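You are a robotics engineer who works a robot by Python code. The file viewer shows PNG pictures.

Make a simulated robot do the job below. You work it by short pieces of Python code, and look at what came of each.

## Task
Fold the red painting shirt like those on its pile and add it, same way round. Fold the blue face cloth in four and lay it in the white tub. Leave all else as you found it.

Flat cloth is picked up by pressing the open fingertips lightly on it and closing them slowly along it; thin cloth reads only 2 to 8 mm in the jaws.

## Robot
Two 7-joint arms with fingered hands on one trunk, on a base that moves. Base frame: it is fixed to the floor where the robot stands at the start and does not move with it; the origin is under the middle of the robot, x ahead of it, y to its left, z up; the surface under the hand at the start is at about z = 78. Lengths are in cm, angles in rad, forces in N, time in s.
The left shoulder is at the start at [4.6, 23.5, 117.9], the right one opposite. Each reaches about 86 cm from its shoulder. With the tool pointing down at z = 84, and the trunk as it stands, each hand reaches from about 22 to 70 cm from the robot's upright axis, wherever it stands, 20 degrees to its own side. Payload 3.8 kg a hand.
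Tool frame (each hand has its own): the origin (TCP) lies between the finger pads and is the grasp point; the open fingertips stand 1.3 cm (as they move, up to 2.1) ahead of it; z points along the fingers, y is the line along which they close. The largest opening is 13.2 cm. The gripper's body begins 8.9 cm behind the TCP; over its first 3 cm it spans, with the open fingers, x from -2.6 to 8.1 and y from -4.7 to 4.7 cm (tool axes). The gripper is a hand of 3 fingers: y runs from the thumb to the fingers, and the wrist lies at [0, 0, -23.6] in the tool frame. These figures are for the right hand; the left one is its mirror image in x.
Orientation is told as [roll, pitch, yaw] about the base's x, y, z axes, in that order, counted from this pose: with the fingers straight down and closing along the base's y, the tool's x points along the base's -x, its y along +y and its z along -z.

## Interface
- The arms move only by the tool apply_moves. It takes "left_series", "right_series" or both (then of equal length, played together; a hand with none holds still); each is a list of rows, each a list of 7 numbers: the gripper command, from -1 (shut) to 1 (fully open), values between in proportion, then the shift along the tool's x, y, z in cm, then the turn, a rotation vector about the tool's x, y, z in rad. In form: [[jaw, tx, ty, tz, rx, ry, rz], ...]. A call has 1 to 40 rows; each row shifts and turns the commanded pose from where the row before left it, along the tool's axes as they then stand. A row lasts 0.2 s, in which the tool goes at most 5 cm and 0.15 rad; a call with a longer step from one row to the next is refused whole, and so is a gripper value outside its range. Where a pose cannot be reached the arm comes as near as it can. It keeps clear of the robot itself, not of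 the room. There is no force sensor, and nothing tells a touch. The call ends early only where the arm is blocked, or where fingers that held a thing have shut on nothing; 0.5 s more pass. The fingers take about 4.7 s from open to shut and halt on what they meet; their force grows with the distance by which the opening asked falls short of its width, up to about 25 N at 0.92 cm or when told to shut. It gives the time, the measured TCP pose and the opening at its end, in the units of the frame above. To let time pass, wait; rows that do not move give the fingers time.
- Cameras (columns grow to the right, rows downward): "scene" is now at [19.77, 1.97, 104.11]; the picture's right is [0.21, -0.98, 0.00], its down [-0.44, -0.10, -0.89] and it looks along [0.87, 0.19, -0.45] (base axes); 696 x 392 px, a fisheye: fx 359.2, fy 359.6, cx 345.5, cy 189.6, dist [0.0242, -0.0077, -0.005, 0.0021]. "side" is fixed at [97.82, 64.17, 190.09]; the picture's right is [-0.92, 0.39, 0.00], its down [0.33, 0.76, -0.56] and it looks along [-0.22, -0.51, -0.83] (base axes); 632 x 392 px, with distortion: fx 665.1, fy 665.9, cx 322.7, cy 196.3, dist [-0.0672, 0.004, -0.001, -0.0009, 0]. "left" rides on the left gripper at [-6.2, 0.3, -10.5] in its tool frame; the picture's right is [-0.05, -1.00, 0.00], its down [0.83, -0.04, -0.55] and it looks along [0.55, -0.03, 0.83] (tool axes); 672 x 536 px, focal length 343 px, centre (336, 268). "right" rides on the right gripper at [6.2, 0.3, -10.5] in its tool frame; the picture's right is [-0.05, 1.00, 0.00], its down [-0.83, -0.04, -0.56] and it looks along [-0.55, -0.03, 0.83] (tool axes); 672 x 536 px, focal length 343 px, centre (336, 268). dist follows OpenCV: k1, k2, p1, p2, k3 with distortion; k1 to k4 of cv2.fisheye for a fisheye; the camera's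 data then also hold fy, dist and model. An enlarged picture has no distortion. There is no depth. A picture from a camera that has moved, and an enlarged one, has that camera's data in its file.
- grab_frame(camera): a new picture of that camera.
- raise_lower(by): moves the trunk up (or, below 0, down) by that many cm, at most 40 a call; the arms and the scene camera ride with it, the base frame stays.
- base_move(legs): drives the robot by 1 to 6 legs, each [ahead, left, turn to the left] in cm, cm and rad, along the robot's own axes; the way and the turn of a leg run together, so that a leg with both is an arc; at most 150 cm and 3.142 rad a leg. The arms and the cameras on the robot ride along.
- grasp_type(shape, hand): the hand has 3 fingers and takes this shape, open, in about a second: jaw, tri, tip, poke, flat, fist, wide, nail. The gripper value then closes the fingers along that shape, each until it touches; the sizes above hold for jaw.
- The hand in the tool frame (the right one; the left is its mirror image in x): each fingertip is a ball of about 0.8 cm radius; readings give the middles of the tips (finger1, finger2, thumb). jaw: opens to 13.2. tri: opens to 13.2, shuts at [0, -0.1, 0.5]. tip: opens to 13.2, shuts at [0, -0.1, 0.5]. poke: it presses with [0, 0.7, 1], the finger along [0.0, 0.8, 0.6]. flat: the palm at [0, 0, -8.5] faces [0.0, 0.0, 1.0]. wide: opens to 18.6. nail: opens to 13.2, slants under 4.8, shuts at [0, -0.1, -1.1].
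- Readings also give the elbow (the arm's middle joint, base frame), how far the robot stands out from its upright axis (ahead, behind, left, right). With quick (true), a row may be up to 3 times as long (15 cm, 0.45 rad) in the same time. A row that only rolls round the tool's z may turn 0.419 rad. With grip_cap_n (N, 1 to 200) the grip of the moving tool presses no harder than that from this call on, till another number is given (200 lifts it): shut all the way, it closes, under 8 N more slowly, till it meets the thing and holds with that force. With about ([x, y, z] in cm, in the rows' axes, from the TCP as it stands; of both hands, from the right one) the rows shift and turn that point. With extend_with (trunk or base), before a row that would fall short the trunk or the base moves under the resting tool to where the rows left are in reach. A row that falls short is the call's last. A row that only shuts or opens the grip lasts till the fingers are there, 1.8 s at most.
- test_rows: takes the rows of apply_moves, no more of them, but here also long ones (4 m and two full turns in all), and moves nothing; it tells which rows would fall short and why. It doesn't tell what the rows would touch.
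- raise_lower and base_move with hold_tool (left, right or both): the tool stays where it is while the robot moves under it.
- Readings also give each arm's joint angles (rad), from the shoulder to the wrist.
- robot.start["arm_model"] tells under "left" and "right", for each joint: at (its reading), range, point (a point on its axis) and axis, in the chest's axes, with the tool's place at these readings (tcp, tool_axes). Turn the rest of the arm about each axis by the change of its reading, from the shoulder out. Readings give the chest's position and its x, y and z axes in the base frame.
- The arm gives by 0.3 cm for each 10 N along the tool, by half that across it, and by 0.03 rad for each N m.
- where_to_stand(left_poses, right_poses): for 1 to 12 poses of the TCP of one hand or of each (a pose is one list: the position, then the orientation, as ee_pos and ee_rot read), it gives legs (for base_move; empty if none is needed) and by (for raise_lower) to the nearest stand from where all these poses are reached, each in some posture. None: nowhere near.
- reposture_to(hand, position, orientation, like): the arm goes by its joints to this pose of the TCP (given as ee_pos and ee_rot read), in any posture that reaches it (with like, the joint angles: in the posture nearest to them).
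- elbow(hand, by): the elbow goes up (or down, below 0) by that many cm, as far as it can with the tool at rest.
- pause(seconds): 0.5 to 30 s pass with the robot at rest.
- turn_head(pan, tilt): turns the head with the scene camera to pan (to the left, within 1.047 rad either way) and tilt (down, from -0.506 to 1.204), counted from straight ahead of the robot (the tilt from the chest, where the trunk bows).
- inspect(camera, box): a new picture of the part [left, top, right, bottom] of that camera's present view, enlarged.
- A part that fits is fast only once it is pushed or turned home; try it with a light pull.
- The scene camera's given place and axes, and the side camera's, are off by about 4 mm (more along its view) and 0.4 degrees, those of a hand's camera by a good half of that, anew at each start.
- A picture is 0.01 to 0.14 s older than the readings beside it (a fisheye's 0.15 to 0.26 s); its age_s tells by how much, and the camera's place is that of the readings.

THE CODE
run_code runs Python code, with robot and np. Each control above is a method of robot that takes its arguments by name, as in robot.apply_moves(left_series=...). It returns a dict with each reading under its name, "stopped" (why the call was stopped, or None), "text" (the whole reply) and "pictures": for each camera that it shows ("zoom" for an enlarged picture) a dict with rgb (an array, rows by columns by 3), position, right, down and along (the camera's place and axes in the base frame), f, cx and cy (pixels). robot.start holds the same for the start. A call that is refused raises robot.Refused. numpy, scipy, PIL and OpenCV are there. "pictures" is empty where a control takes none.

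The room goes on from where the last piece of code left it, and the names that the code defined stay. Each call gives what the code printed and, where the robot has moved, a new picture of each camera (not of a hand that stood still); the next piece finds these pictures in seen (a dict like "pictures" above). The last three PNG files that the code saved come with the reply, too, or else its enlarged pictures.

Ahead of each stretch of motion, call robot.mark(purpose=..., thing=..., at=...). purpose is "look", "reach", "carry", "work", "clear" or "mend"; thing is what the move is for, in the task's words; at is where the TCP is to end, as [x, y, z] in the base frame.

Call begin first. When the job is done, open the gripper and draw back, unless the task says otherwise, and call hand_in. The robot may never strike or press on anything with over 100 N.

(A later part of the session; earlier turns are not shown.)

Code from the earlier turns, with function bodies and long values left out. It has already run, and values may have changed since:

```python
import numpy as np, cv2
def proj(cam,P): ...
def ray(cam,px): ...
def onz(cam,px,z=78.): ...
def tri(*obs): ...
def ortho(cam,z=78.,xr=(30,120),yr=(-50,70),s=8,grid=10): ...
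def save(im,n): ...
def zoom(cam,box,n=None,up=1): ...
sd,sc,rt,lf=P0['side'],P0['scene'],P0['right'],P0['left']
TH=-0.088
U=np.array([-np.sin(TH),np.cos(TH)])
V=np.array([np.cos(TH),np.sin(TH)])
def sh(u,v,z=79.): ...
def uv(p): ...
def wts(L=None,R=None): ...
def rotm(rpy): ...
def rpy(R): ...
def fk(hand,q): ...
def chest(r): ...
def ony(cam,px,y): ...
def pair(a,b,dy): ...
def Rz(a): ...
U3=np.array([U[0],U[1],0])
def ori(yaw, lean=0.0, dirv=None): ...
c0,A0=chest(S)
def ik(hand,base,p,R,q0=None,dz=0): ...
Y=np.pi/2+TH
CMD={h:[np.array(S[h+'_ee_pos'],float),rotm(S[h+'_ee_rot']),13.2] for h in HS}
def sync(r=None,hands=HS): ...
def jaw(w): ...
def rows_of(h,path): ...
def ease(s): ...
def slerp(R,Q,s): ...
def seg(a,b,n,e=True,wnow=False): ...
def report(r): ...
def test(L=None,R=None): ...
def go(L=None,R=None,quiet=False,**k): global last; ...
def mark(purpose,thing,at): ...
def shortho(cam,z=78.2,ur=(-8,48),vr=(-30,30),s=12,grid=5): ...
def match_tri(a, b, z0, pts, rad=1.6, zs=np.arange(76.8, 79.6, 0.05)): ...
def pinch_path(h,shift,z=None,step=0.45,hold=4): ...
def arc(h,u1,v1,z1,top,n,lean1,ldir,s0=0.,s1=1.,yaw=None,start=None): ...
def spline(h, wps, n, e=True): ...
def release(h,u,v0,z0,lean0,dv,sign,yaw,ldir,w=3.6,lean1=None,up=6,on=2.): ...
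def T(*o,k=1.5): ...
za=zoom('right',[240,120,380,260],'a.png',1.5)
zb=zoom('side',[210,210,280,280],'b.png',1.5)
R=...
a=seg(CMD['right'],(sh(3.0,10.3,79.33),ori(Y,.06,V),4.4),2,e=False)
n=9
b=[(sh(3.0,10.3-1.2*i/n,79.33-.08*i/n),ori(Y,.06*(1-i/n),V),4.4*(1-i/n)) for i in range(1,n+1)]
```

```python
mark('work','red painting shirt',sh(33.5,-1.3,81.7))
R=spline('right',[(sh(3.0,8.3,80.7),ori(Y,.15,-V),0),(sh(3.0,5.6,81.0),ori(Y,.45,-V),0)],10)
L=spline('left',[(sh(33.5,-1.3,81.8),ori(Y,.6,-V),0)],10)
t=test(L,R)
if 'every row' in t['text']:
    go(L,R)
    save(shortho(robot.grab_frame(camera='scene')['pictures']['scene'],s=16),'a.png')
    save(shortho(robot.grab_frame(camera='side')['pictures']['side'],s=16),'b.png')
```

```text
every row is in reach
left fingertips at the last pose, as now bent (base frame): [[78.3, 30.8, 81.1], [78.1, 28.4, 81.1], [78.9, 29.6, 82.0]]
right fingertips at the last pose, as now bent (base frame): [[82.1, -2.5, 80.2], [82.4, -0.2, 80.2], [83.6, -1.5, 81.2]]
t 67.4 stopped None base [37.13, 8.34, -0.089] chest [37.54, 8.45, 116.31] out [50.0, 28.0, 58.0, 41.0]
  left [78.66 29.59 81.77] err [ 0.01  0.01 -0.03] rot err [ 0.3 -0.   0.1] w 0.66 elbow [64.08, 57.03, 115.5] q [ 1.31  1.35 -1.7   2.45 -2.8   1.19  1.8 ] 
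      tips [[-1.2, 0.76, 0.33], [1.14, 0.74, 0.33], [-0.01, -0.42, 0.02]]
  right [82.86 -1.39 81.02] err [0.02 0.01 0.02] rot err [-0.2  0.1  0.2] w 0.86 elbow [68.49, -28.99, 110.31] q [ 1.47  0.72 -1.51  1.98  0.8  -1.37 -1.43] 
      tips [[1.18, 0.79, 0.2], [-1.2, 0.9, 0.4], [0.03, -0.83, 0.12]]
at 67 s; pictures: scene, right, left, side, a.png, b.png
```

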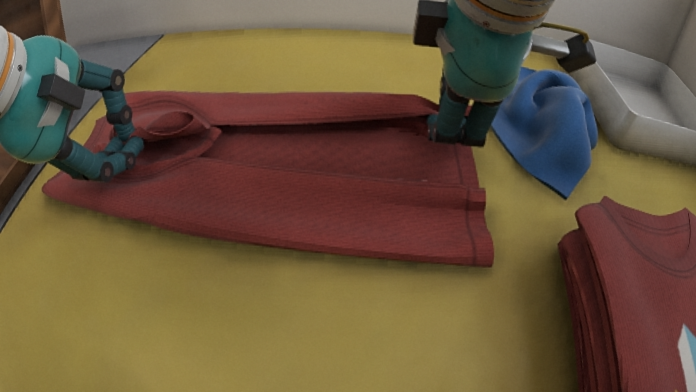

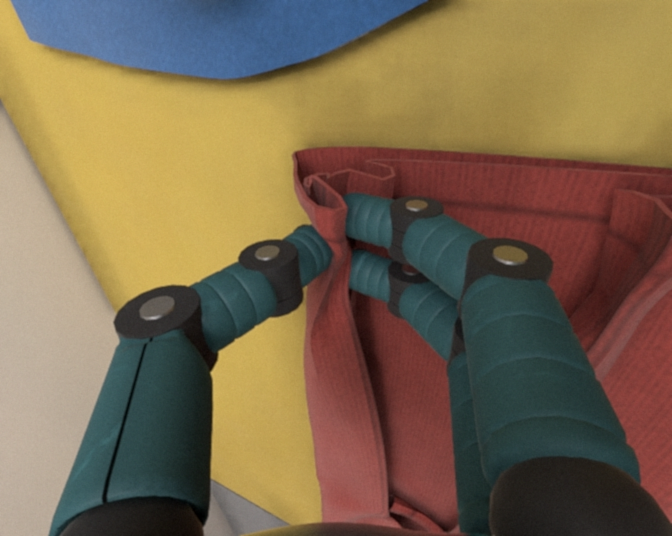

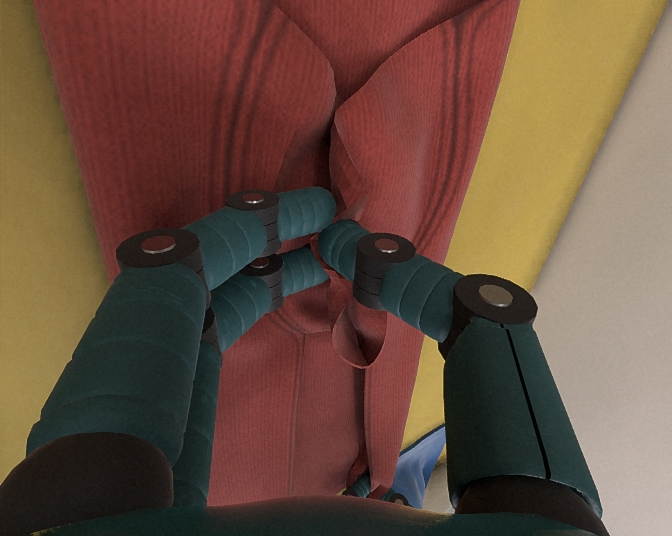

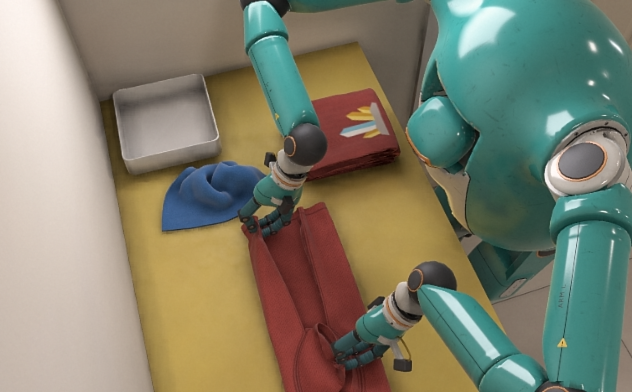

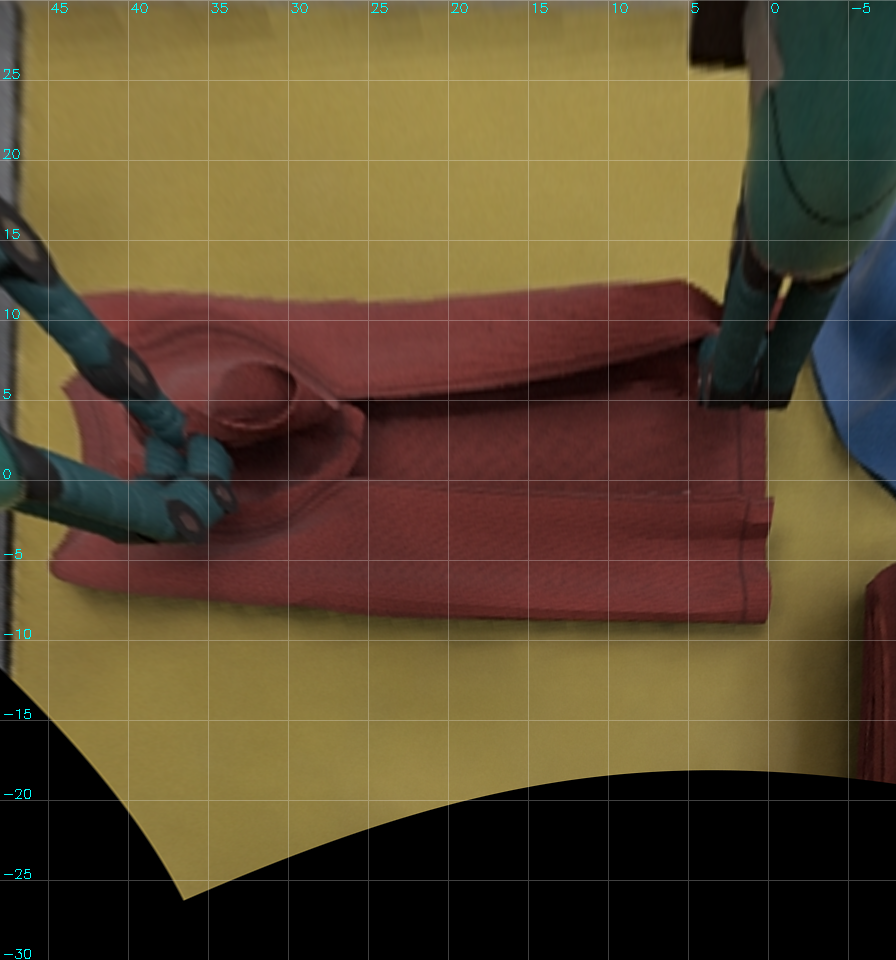

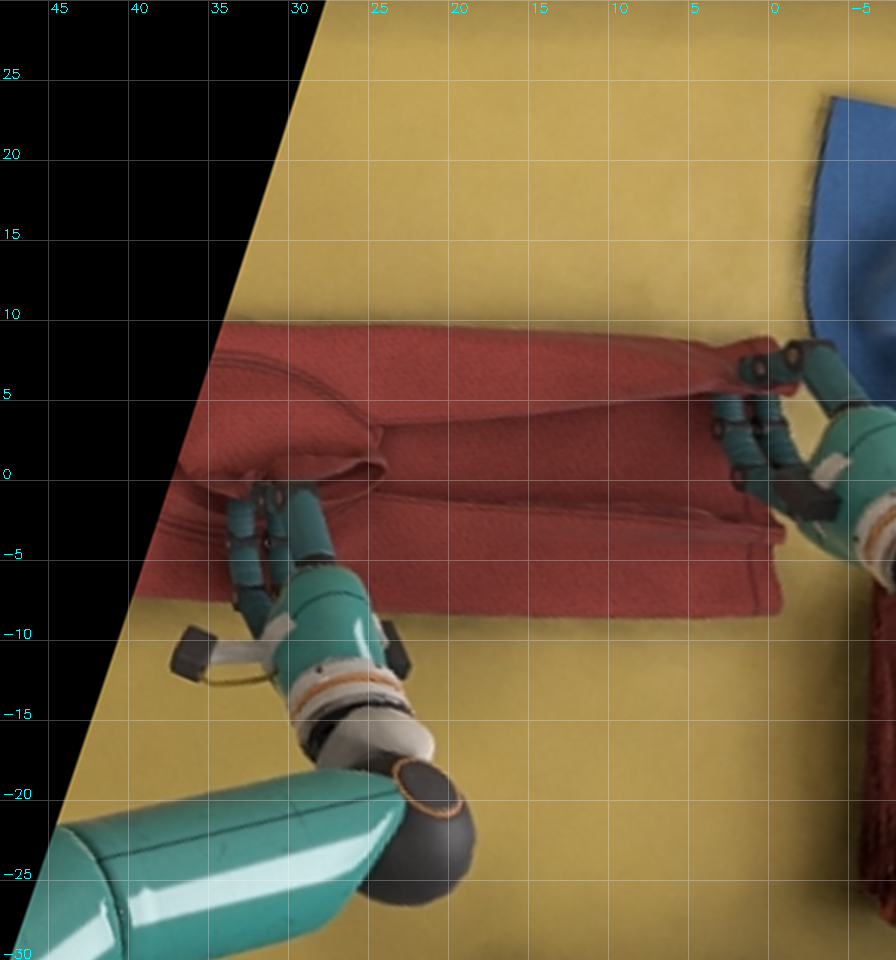

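```python
mark('clear','red painting shirt',sh(33.5,-7,87))
r1=seg(CMD['right'],(sh(3.0,5.0,80.6),ori(Y,.45,-V),0),3)
r2=seg(r1[-1],(sh(3.0,3.0,80.7),ori(Y,.1,-V),3.4),7,e=False)
r3=seg(r2[-1],(sh(3.0,0.6,80.9),ori(Y,0,-V),3.4),5,e=False)
r4=seg(r3[-1],(sh(3.0,-1.5,87),ori(Y),4.4),6)
l1=seg(CMD['left'],(sh(33.5,-1.6,81.7),ori(Y,.57,-V),0),3)
l2=seg(l1[-1],(sh(33.5,-3.3,81.7),ori(Y,.3,-V),3.4),7,e=False)
l3=seg(l2[-1],(sh(33.5,-7.0,81.5),ori(Y,.1,-V),3.4),5,e=False)
l4=seg(l3[-1],(sh(33.0,-7.5,88),ori(Y),4.4),6)
L=l1+l2+l3+l4; R=r1+r2+r3+r4
t=test(L,R)
if 'every row' in t['text']:
    go(L,R)
    save(shortho(robot.grab_frame(camera='scene')['pictures']['scene'],s=16),'a.png')
    save(shortho(robot.grab_frame(camera='side')['pictures']['side'],s=16),'b.png')
```

```text
every row is in reach
left fingertips at the last pose, as now bent (base frame): [[71.8, 30.9, 87.7], [71.6, 28.5, 87.7], [72.8, 29.6, 88.0]]
right fingertips at the last pose, as now bent (base frame): [[74.9, -1.9, 86.7], [75.0, 0.5, 86.6], [76.6, -0.9, 86.9]]
t 72.0 stopped None base [37.13, 8.34, -0.089] chest [37.6, 8.44, 116.2] out [46.0, 28.0, 57.0, 41.0]
  left [72.44 29.67 87.97] err [ 0.01  0.04 -0.03] rot err [-0.  -0.2  0.2] w 4.33 elbow [64.41, 56.09, 123.11] q [ 1.68  1.43 -1.67  2.37 -1.67  1.19  1.3 ] 
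      tips [[-1.2, 3.0, 0.5], [1.15, 2.99, 0.51], [-0.04, -3.08, 0.36]]
  right [75.81 -0.82 86.99] err [ 0.04 -0.04 -0.01] rot err [-0.  -0.3  0.1] w 4.33 elbow [68.91, -29.68, 114.34] q [ 1.57  0.78 -1.35  1.97  1.44 -1.46 -1.62] 
      tips [[1.23, 2.96, 0.54], [-1.21, 2.94, 0.5], [0.02, -3.1, 0.41]]
at 72 s; pictures: scene, right, left, side, a.png, b.png
```

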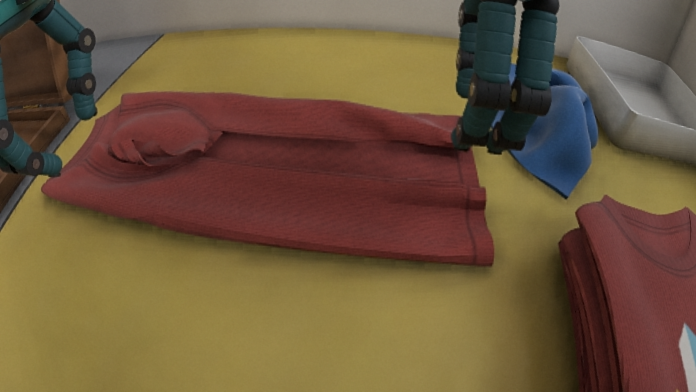

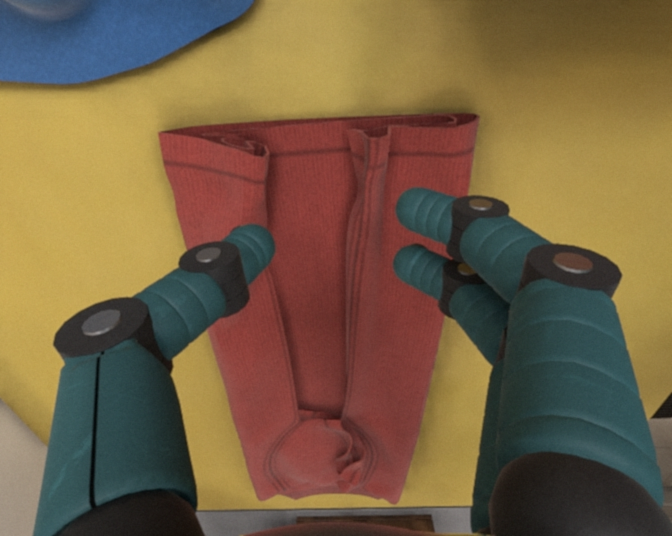

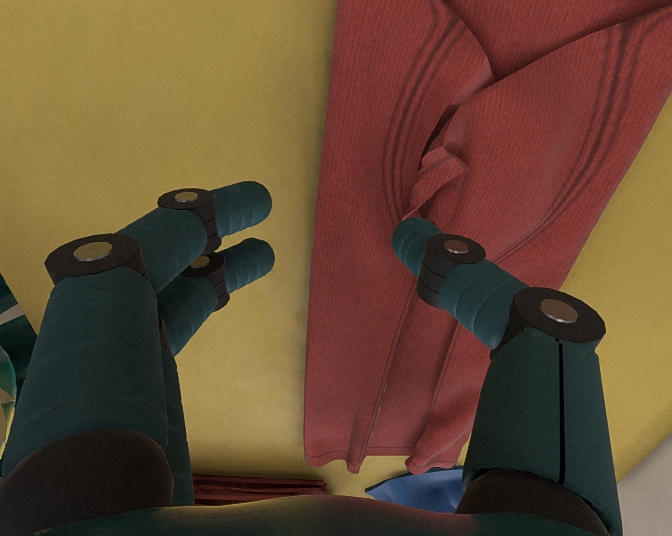

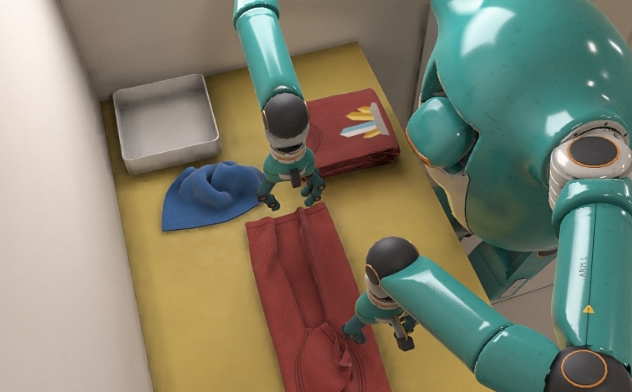

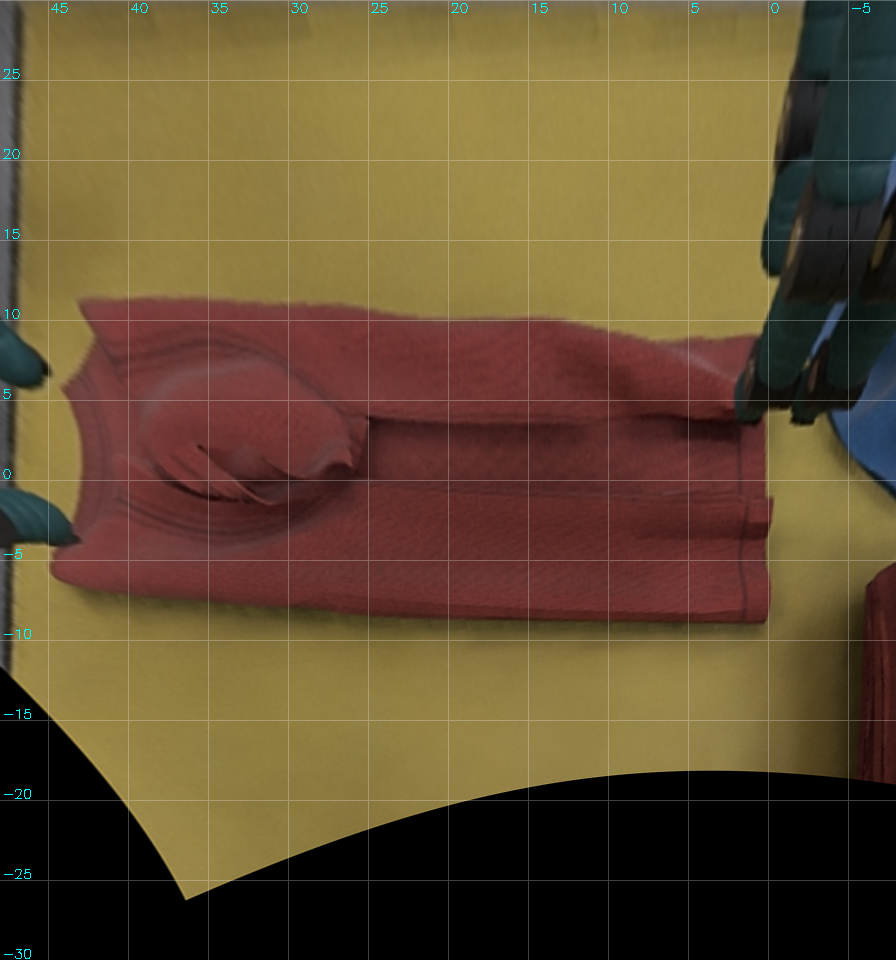

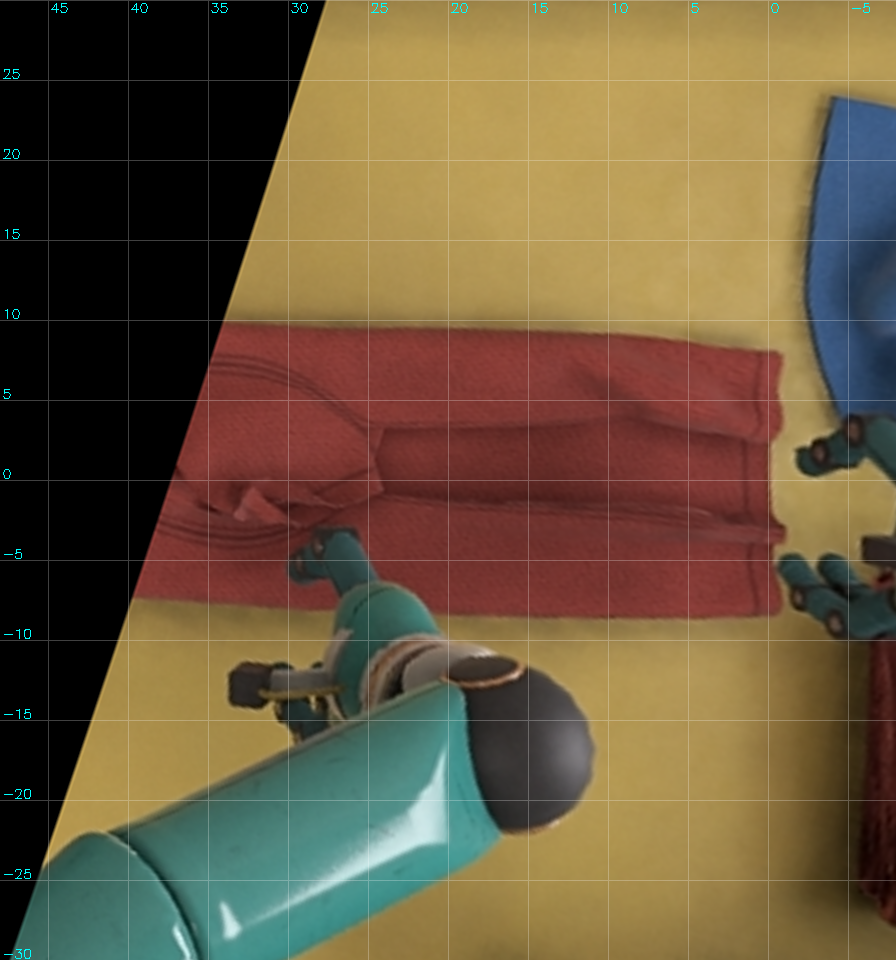

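```python
za=zoom('scene',[60,70,260,210],'a.png',1.5)
zb=zoom('right',[140,90,500,200],'b.png',1.5)
def segdist(p1,q1,p2,q2):
    t=np.linspace(0,1,15)[:,None]; A=p1+(q1-p1)*t; B=p2+(q2-p2)*t
    return np.linalg.norm(A[:,None]-B[None],axis=-1).min()
def armpts(hand,base,q):
    B=Rz(base[2]); c=B@c0+np.array([base[0],base[1],0]); A=B@A0
    p,R,pts,_=fk(hand,q); return c+A@pts[3],c+A@pts[5],c+A@p
qL0=[1.55,.9,-1.55,1.3,-1.4,1.25,-.9]; qR0=[1.5,.7,-1.35,1.7,1.4,-1.4,-.4]
def pairchk(base,pL,RL,pR,RR,qL=qL0,qR=qR0):
    eL,qL,_=ik('left',base,pL,RL,qL); eR,qR,_=ik('right',base,pR,RR,qR)
    a=armpts('left',base,qL); b=armpts('right',base,qR)
    head=Rz(base[2])@np.array([14,0,107.])+np.array([base[0],base[1],0])
    return dict(eL=eL,eR=eR,elL=round(qL[3],2),elR=round(qR[3],2),d=round(segdist(a[0],a[1],b[0],b[1]),1),headR=round(segdist(b[0],b[1],head,head),1),headL=round(segdist(a[0],a[1],head,head),1),yR=round(b[0][1],1))
for base in [(37.1,8.3,-.089),(33,16,-.089),(33,19,-.2),(32,20,-.35),(34,14,0.0)]:
    print(base)
    for u,z in [(2,79.5),(21,86),(39,81.5)]:
        vc=u*0.035
        print('   ',u,pairchk(base,sh(u,vc+5.8,z),ori(TH,.12,V),sh(u,vc-6.2,z),ori(TH,.12,-V)))
```

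```text
(37.1, 8.3, -0.089)
    2 {'eL': 0.0, 'eR': 0.0, 'elL': np.float64(1.09), 'elR': np.float64(2.13), 'd': np.float64(15.8), 'headR': np.float64(19.5), 'headL': np.float64(28.4), 'yR': np.float64(-30.7)}
    21 {'eL': 0.0, 'eR': 0.0, 'elL': np.float64(1.59), 'elR': np.float64(1.66), 'd': np.float64(15.0), 'headR': np.float64(20.0), 'headL': np.float64(37.4), 'yR': np.float64(-12.1)}
    39 {'eL': 0.0, 'eR': 1.53, 'elL': np.float64(1.56), 'elR': np.float64(0.72), 'd': np.float64(13.3), 'headR': np.float64(13.8), 'headL': np.float64(46.0), 'yR': np.float64(5.9)}
(33, 16, -0.089)
    2 {'eL': 1.08, 'eR': 0.0, 'elL': np.float64(0.19), 'elR': np.float64(2.08), 'd': np.float64(11.1), 'headR': np.float64(26.9), 'headL': np.float64(16.7), 'yR': np.float64(-28.7)}
    21 {'eL': 0.0, 'eR': 0.0, 'elL': np.float64(1.22), 'elR': np.float64(1.75), 'd': np.float64(14.0), 'headR': np.float64(23.4), 'headL': np.float64(35.9), 'yR': np.float64(-11.9)}
    39 {'eL': 0.0, 'eR': 0.0, 'elL': np.float64(1.33), 'elR': np.float64(0.87), 'd': np.float64(11.5), 'headR': np.float64(17.5), 'headL': np.float64(43.3), 'yR': np.float64(8.0)}
(33, 19, -0.2)
    2 {'eL': 0.85, 'eR': 0.0, 'elL': np.float64(0.19), 'elR': np.float64(2.0), 'd': np.float64(11.8), 'headR': np.float64(27.9), 'headL': np.float64(18.2), 'yR': np.float64(-27.2)}
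    21 {'eL': 0.0, 'eR': 0.0, 'elL': np.float64(1.3), 'elR': np.float64(1.72), 'd': np.float64(15.0), 'headR': np.float64(23.2), 'headL': np.float64(37.3), 'yR': np.float64(-11.3)}
    39 {'eL': 0.0, 'eR': 0.0, 'elL': np.float64(1.45), 'elR': np.float64(0.9), 'd': np.float64(13.0), 'headR': np.float64(16.7), 'headL': np.float64(44.5), 'yR': np.float64(8.5)}
(32, 20, -0.35)
    2 {'eL': 0.0, 'eR': 0.0, 'elL': np.float64(0.48), 'elR': np.float64(1.82), 'd': np.float64(13.8), 'headR': np.float64(28.6), 'headL': np.float64(25.1), 'yR': np.float64(-25.0)}
    21 {'eL': 0.0, 'eR': 0.0, 'elL': np.float64(1.43), 'elR': np.float64(1.56), 'd': np.float64(15.7), 'headR': np.float64(23.0), 'headL': np.float64(40.5), 'yR': np.float64(-9.9)}
    39 {'eL': 0.0, 'eR': 0.43, 'elL': np.float64(1.57), 'elR': np.float64(0.71), 'd': np.float64(14.3), 'headR': np.float64(13.7), 'headL': np.float64(47.2), 'yR': np.float64(10.8)}
(34, 14, 0.0)
    2 {'eL': 0.97, 'eR': 0.0, 'elL': np.float64(0.19), 'elR': np.float64(2.18), 'd': np.float64(10.7), 'headR': np.float64(25.6), 'headL': np.float64(15.2), 'yR': np.float64(-29.7)}
    21 {'eL': 0.0, 'eR': 0.0, 'elL': np.float64(1.2), 'elR': np.float64(1.81), 'd': np.float64(13.5), 'headR': np.float64(22.7), 'headL': np.float64(34.5), 'yR': np.float64(-12.1)}
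    39 {'eL': 0.0, 'eR': 0.0, 'elL': np.float64(1.27), 'elR': np.float64(0.93), 'd': np.float64(10.7), 'headR': np.float64(18.7), 'headL': np.float64(42.0), 'yR': np.float64(7.1)}
at 72 s; pictures: a.png, b.png
```

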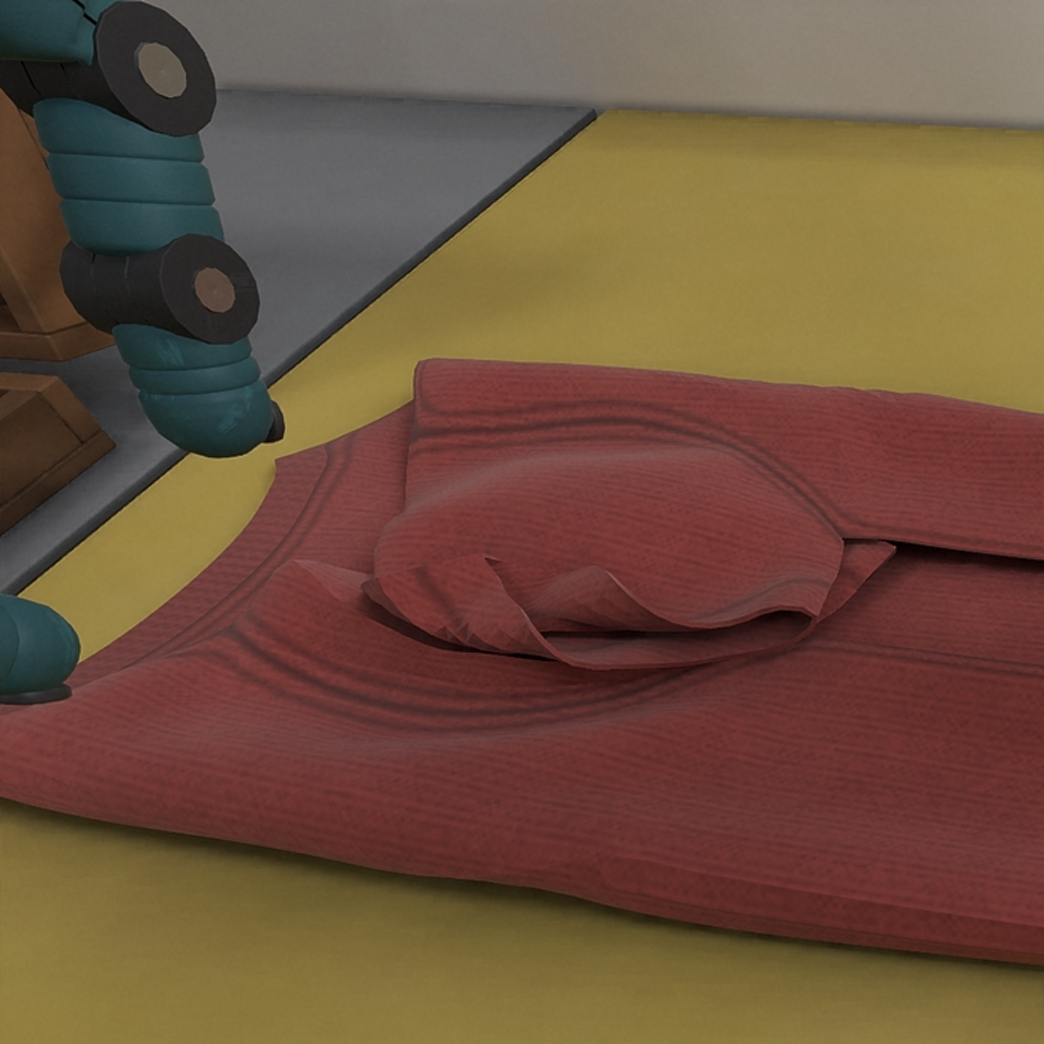

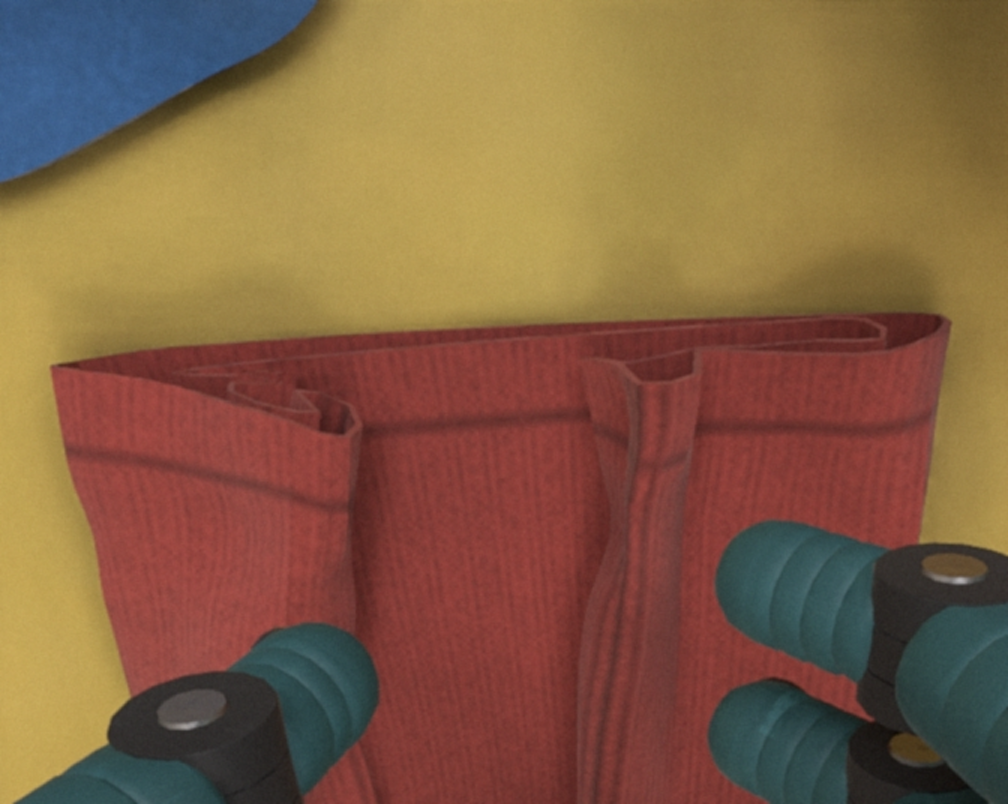

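```python
def pc(*a,**k): return {x:float(y) for x,y in pairchk(*a,**k).items()}
for base in [(36,14,-.089),(36,16,-.089),(35.5,15.5,-.16),(36,17,-.16)]:
    print(base)
    for u,z,l in [(2,79.5,0),(21,86,0),(39,81.5,0),(39,81.5,.2)]:
        vc=u*0.035
        d1=V*.1+U*l; d2=-V*.1+U*l
        print('   ',u,l,pc(base,sh(u,vc+5.6,z),ori(TH,np.linalg.norm(d1),d1),sh(u,vc-6.2,z),ori(TH,np.linalg.norm(d2),d2)))
print(onz(lf,(362,199),2),onz(lf,(388,199),2),onz(lf,(448,203),2))
print('hem far',T((zb,(53,366)),(seen['side'],(246*1.5,222*1.5))),'near',T((zb,(949,320)),(seen['side'],(324.5*1.5,202.5*1.5))))
print('collar',uv(onz(za,(276/1.5,460/1.5),78.1)),'far shoulder',uv(onz(za,(420/1.5,362/1.5),79.2)))
```

```text
(36, 14, -0.089)
    2 0 {'eL': 0.0, 'eR': 0.0, 'elL': 0.74, 'elR': 2.15, 'd': 13.8, 'headR': 23.7, 'headL': 23.3, 'yR': -29.8}
    21 0 {'eL': 0.0, 'eR': 0.0, 'elL': 1.47, 'elR': 1.79, 'd': 14.3, 'headR': 21.2, 'headL': 35.7, 'yR': -12.1}
    39 0 {'eL': 0.0, 'eR': 0.0, 'elL': 1.54, 'elR': 0.88, 'd': 11.8, 'headR': 16.2, 'headL': 43.5, 'yR': 7.4}
    39 0.2 {'eL': 0.0, 'eR': 1.35, 'elL': 1.51, 'elR': 0.65, 'd': 12.1, 'headR': 13.6, 'headL': 45.7, 'yR': 11.4}
(36, 16, -0.089)
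    2 0 {'eL': 0.0, 'eR': 0.0, 'elL': 0.55, 'elR': 2.17, 'd': 13.0, 'headR': 24.9, 'headL': 20.3, 'yR': -29.4}
    21 0 {'eL': 0.0, 'eR': 0.0, 'elL': 1.42, 'elR': 1.84, 'd': 14.4, 'headR': 21.2, 'headL': 35.1, 'yR': -12.1}
    39 0 {'eL': 0.0, 'eR': 0.0, 'elL': 1.53, 'elR': 1.01, 'd': 12.1, 'headR': 17.9, 'headL': 42.6, 'yR': 6.9}
    39 0.2 {'eL': 0.0, 'eR': 0.19, 'elL': 1.51, 'elR': 0.63, 'd': 11.2, 'headR': 13.5, 'headL': 44.8, 'yR': 13.4}
(35.5, 15.5, -0.16)
    2 0 {'eL': 0.0, 'eR': 0.0, 'elL': 0.76, 'elR': 2.09, 'd': 14.1, 'headR': 24.5, 'headL': 24.6, 'yR': -29.1}
    21 0 {'eL': 0.0, 'eR': 0.0, 'elL': 1.5, 'elR': 1.75, 'd': 14.7, 'headR': 21.4, 'headL': 36.6, 'yR': -12.0}
    39 0 {'eL': 0.0, 'eR': 0.0, 'elL': 1.59, 'elR': 0.85, 'd': 12.4, 'headR': 15.3, 'headL': 44.2, 'yR': 7.9}
    39 0.2 {'eL': 0.0, 'eR': 1.73, 'elL': 1.57, 'elR': 0.7, 'd': 13.2, 'headR': 13.7, 'headL': 46.5, 'yR': 11.2}
(36, 17, -0.16)
    2 0 {'eL': 0.0, 'eR': 0.0, 'elL': 0.67, 'elR': 2.12, 'd': 13.9, 'headR': 25.0, 'headL': 23.0, 'yR': -28.8}
    21 0 {'eL': 0.0, 'eR': 0.0, 'elL': 1.48, 'elR': 1.81, 'd': 14.8, 'headR': 21.1, 'headL': 35.9, 'yR': -12.0}
    39 0 {'eL': 0.0, 'eR': 0.0, 'elL': 1.6, 'elR': 0.98, 'd': 12.8, 'headR': 16.7, 'headL': 43.3, 'yR': 7.3}
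    39 0.2 {'eL': 0.0, 'eR': 0.74, 'elL': 1.59, 'elR': 0.7, 'd': 12.5, 'headR': 13.6, 'headL': 45.6, 'yR': 12.6}
[11.16 15.24  2.  ] [11.62  6.42  2.  ] [ 11.26 -14.31   2.  ]
hem far (array([ 0.06,  7.59, 79.48]), [0.18, 0.18]) near (array([ 0.22, -8.42, 79.33]), [0.1, 0.1])
collar [44.17  5.68] far shoulder [41.38  9.4 ]
at 72 s; pictures: none, as the robot has not moved
```

```python
oL=ori(TH,.1,V); oR=ori(TH,.1,-V)
mark('reach','red painting shirt',sh(3.3,5.4,84))
L=spline('left',[(sh(20,3.5,88),slerp(ori(Y),oL,.55),4.4),(sh(3.3,5.4,84.5),oL,4.4)],22)
R=spline('right',[(sh(3.3,-6.2,84.5),oR,4.4)],16); R=R+[R[-1]]*6
t=test(L,R)
if 'every row' in t['text']:
    go(L,R)
    last=robot.base_move(legs=[[-1.7,7.0,-0.01]],hold_tool='both'); print([l for l in last['text'].split('\n') if 'short' in l or 'bump' in l]); report(last); sync()
```

```text
every row is in reach
left fingertips at the last pose, as now bent (base frame): [[84.1, 1.8, 83.9], [81.7, 2.0, 84.1], [82.4, -4.2, 84.1]]
right fingertips at the last pose, as now bent (base frame): [[70.2, 3.0, 83.9], [72.6, 2.8, 84.1], [70.9, -3.2, 84.1]]
t 76.8 stopped None base [37.13, 8.34, -0.089] chest [37.53, 8.42, 116.32] out [56.0, 28.0, 30.0, 41.0]
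  left [82.65 -1.06 84.52] err [-0.02  0.03  0.02] rot err [0.2 0.3 0.2] w 4.33 elbow [75.79, 26.21, 115.41] q [ 1.75  0.36 -1.53  1.27 -1.44  1.35 -0.33] 
      tips [[-1.2, 3.0, 0.5], [1.15, 2.99, 0.51], [-0.04, -3.08, 0.36]]
  right [71.15 -0.09 84.53] err [ 0.04 -0.02  0.03] rot err [-0.2  0.3  0.2] w 4.37 elbow [67.9, -29.72, 109.3] q [ 1.41  0.73 -1.3   2.17  1.19 -1.57  0.15] 
      tips [[1.23, 2.96, 0.54], [-1.21, 2.94, 0.5], [0.02, -3.1, 0.41]]
[]
t 79.0 stopped None base [36.18, 15.79, -0.093] chest [36.49, 15.45, 116.29] out [58.0, 28.0, 32.0, 48.0]
  left [82.7  -1.22 84.44] err [ 0.03 -0.13 -0.06] rot err [-0.  -0.4  0.3] w 4.33 elbow [72.3, 24.99, 114.3] q [ 1.78  0.1  -1.5   0.88 -1.41  1.39 -0.45] 
      tips [[-1.2, 3.0, 0.5], [1.15, 2.99, 0.51], [-0.04, -3.08, 0.36]]
  right [71.13 -0.17 84.46] err [ 0.02 -0.1  -0.04] rot err [-0.2  0.4  0.2] w 4.37 elbow [62.78, -29.11, 110.88] q [ 1.35  0.95 -1.27  2.22  1.21 -1.5  -0.02] 
      tips [[1.23, 2.96, 0.54], [-1.21, 2.94, 0.5], [0.02, -3.1, 0.41]]
at 79 s; pictures: scene, right, left, side
```

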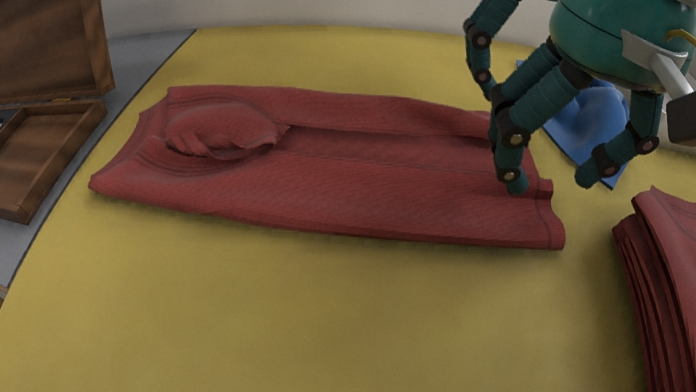

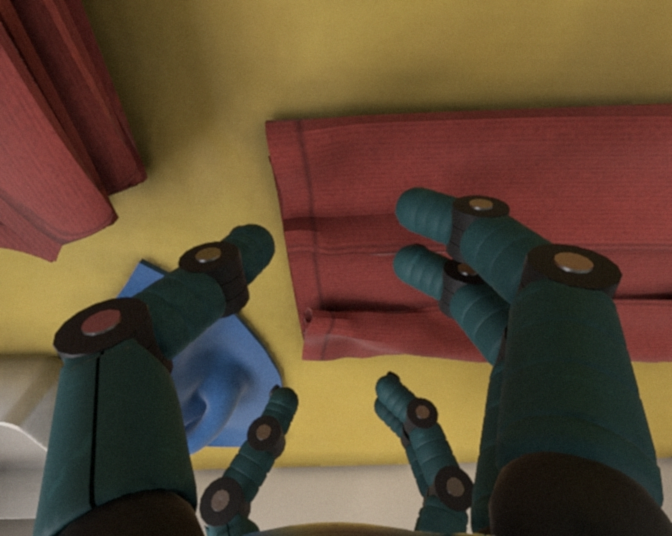

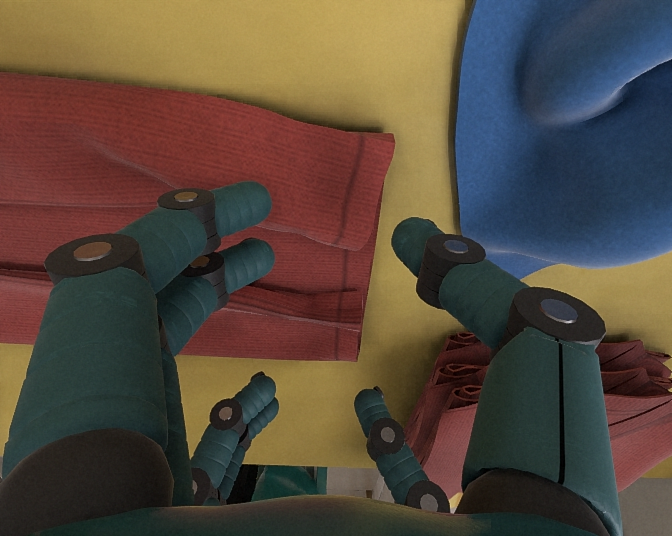

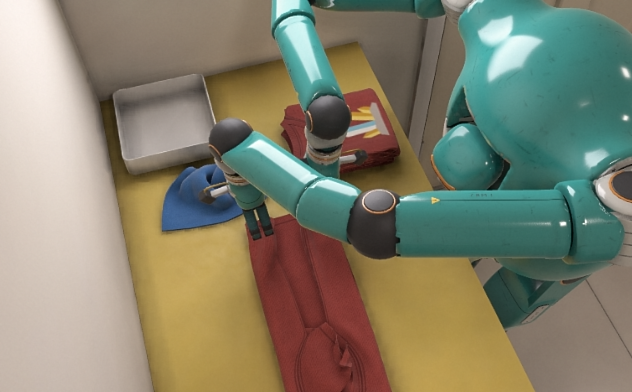

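```python
cl,cr=seen['left'],seen['right']
print('far corner',T((cl,(394,134)),(cr,(303,359)),k=1),uv(onz(cl,(394,134),79.2)))
print('near corner',T((cl,(357,361)),(cr,(266,122)),k=1),uv(onz(cr,(266,122),79.1)))
za=zoom('left',[400,310,500,430],'a.png',1.5)
zb=zoom('scene',[590,170,696,392],'b.png',1.5)
```

```text
far corner (array([ 0.44,  7.74, 78.98]), [0.36, 0.36]) [0.85 7.84]
near corner (array([ 0.59, -8.97, 78.84]), [0.28, 0.28]) [ 0.36 -9.03]
at 79 s; pictures: a.png, b.png
```

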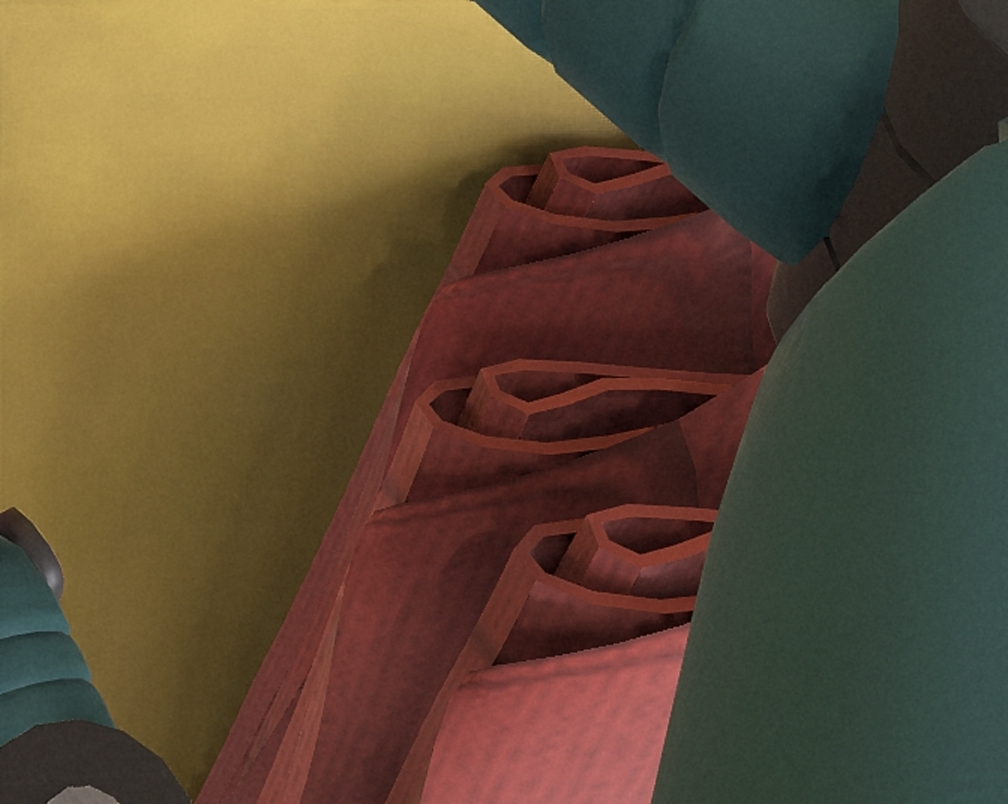

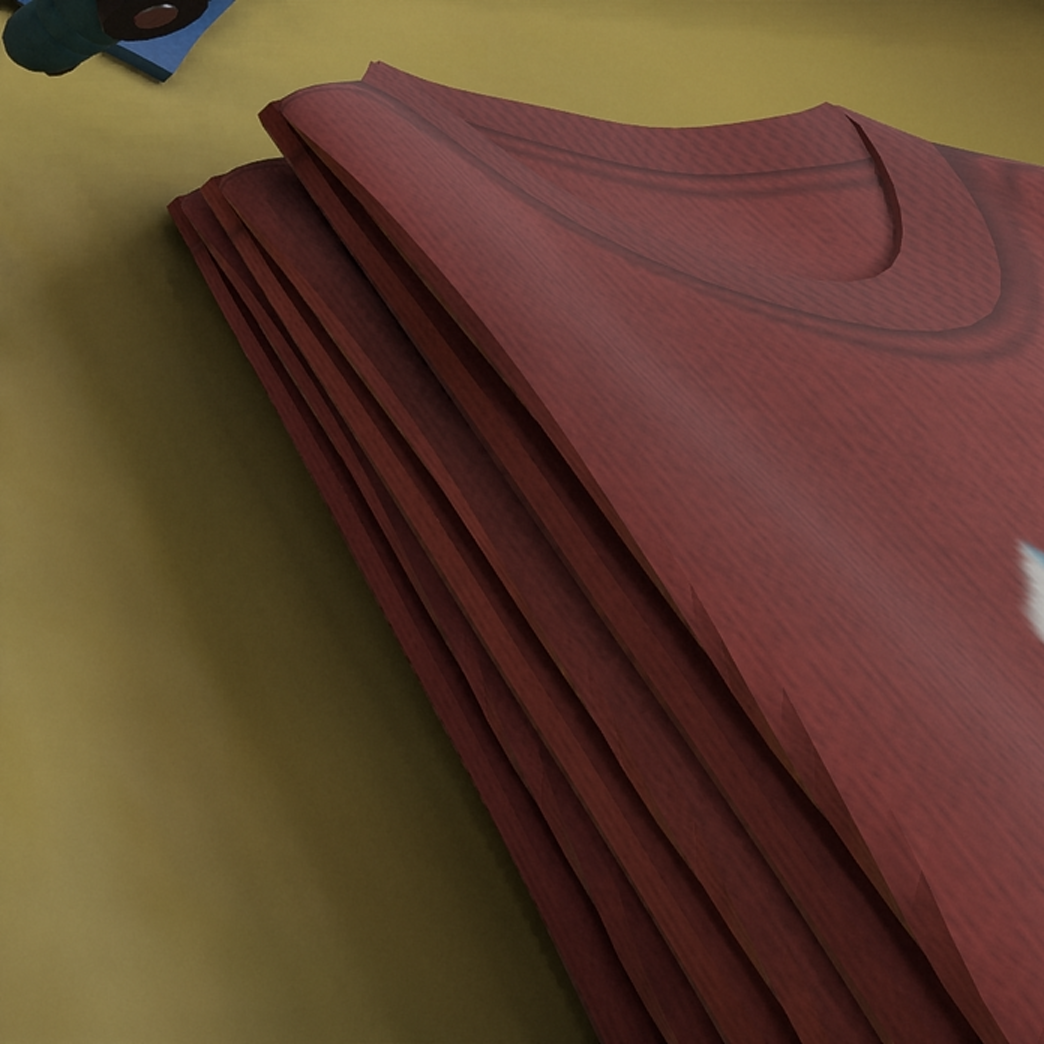

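```python
gL=sh(3.9,5.4,79.8); gR=sh(3.8,-6.5,79.65)
mark('reach','red painting shirt',gL)
go(seg(CMD['left'],(gL,oL,4.4),8),seg(CMD['right'],(gR,oR,4.4),8))
```

```text
t 80.9 stopped None base [36.18, 15.8, -0.093] chest [36.4, 15.53, 116.33] out [58.0, 28.0, 32.0, 47.0]
  left [82.68 -0.47 79.93] err [-0.04  0.02  0.13] rot err [ 0.2 -0.4  0.3] w 4.33 elbow [71.82, 24.91, 111.68] q [ 1.71  0.07 -1.54  0.83 -1.45  1.33 -0.48] 
      tips [[-1.2, 3.0, 0.5], [1.15, 2.99, 0.51], [-0.04, -3.08, 0.36]]
  right [70.84  0.48 79.78] err [-0.02  0.02  0.13] rot err [-0.2  0.3  0.2] w 4.37 elbow [62.61, -28.2, 107.9] q [ 1.27  0.89 -1.34  2.16  1.08 -1.45 -0.01] 
      tips [[1.23, 2.96, 0.54], [-1.21, 2.94, 0.5], [0.02, -3.1, 0.41]]
at 81 s; pictures: scene, right, left, side
```

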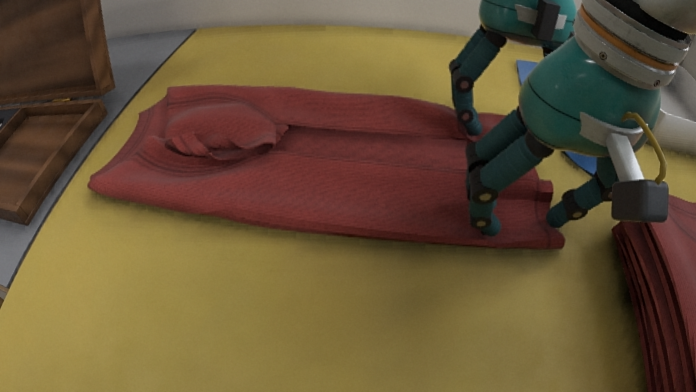

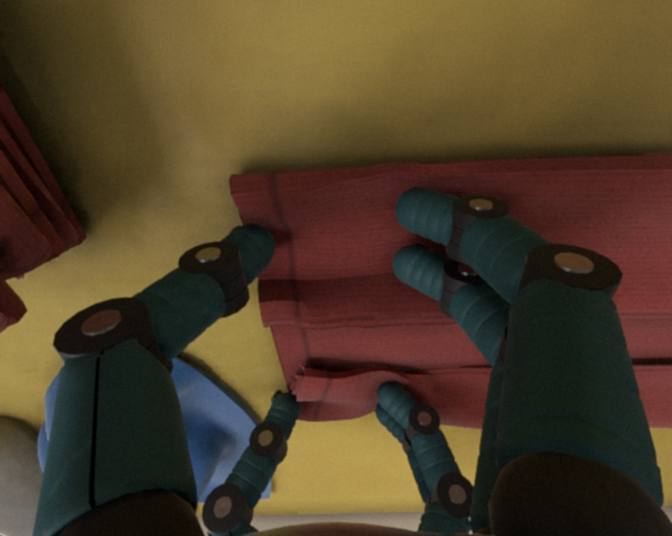

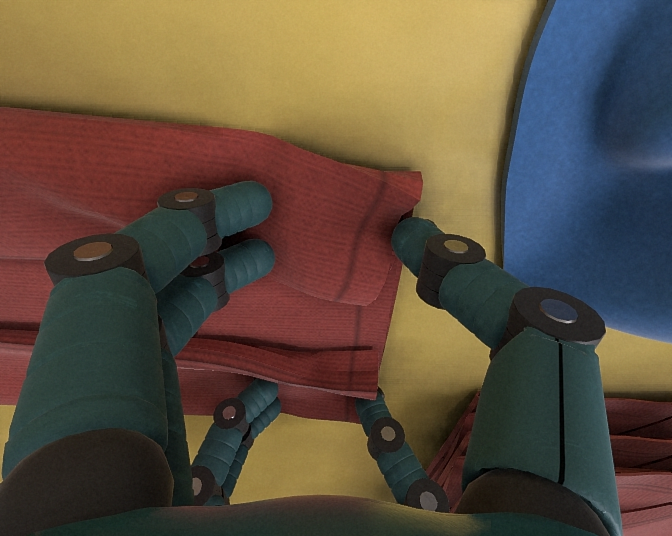

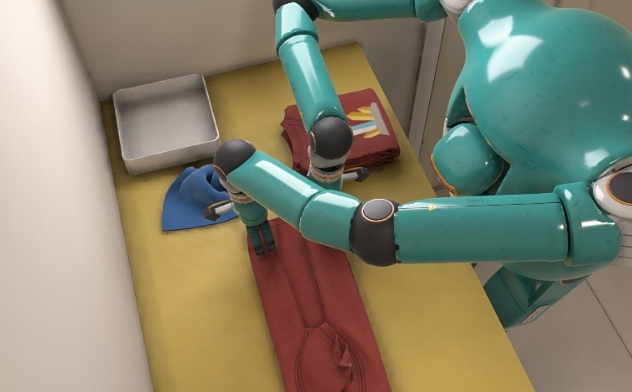

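```python
mark('work','red painting shirt',gL+U3*1.6)
a=[(gL-[0,0,.22],oL,4.4)]; b=[(gR-[0,0,.22],oR,4.4)]
go(a+pinch_path('left',U3*1.6,79.52),b+pinch_path('right',U3*1.6,79.38))
save(shortho(robot.grab_frame(camera='scene')['pictures']['scene'],s=16),'a.png')
```

```text
t 84.0 stopped None base [36.18, 15.8, -0.095] chest [36.4, 15.51, 116.31] out [58.0, 28.0, 31.0, 46.0]
  left [82.85  1.07 79.68] err [-0.01 -0.03  0.16] rot err [-0.  -0.4  0.3] w 1.17 elbow [72.7, 26.7, 111.71] q [ 1.7   0.13 -1.55  0.92 -1.45  1.32 -0.46] 
      tips [[-1.24, 0.86, 0.29], [1.16, 0.98, 0.33], [0.03, -0.93, 0.18]]
  right [71.03  2.04 79.56] err [ 0.03 -0.01  0.18] rot err [-0.2  0.   0.1] w 1.01 elbow [63.4, -26.79, 107.28] q [ 1.28  0.84 -1.34  2.14  1.08 -1.47  0.01] 
      tips [[1.18, 0.93, 0.39], [-1.22, 0.78, 0.29], [0.03, -0.65, -0.04]]
at 84 s; pictures: scene, right, left, side, a.png
```

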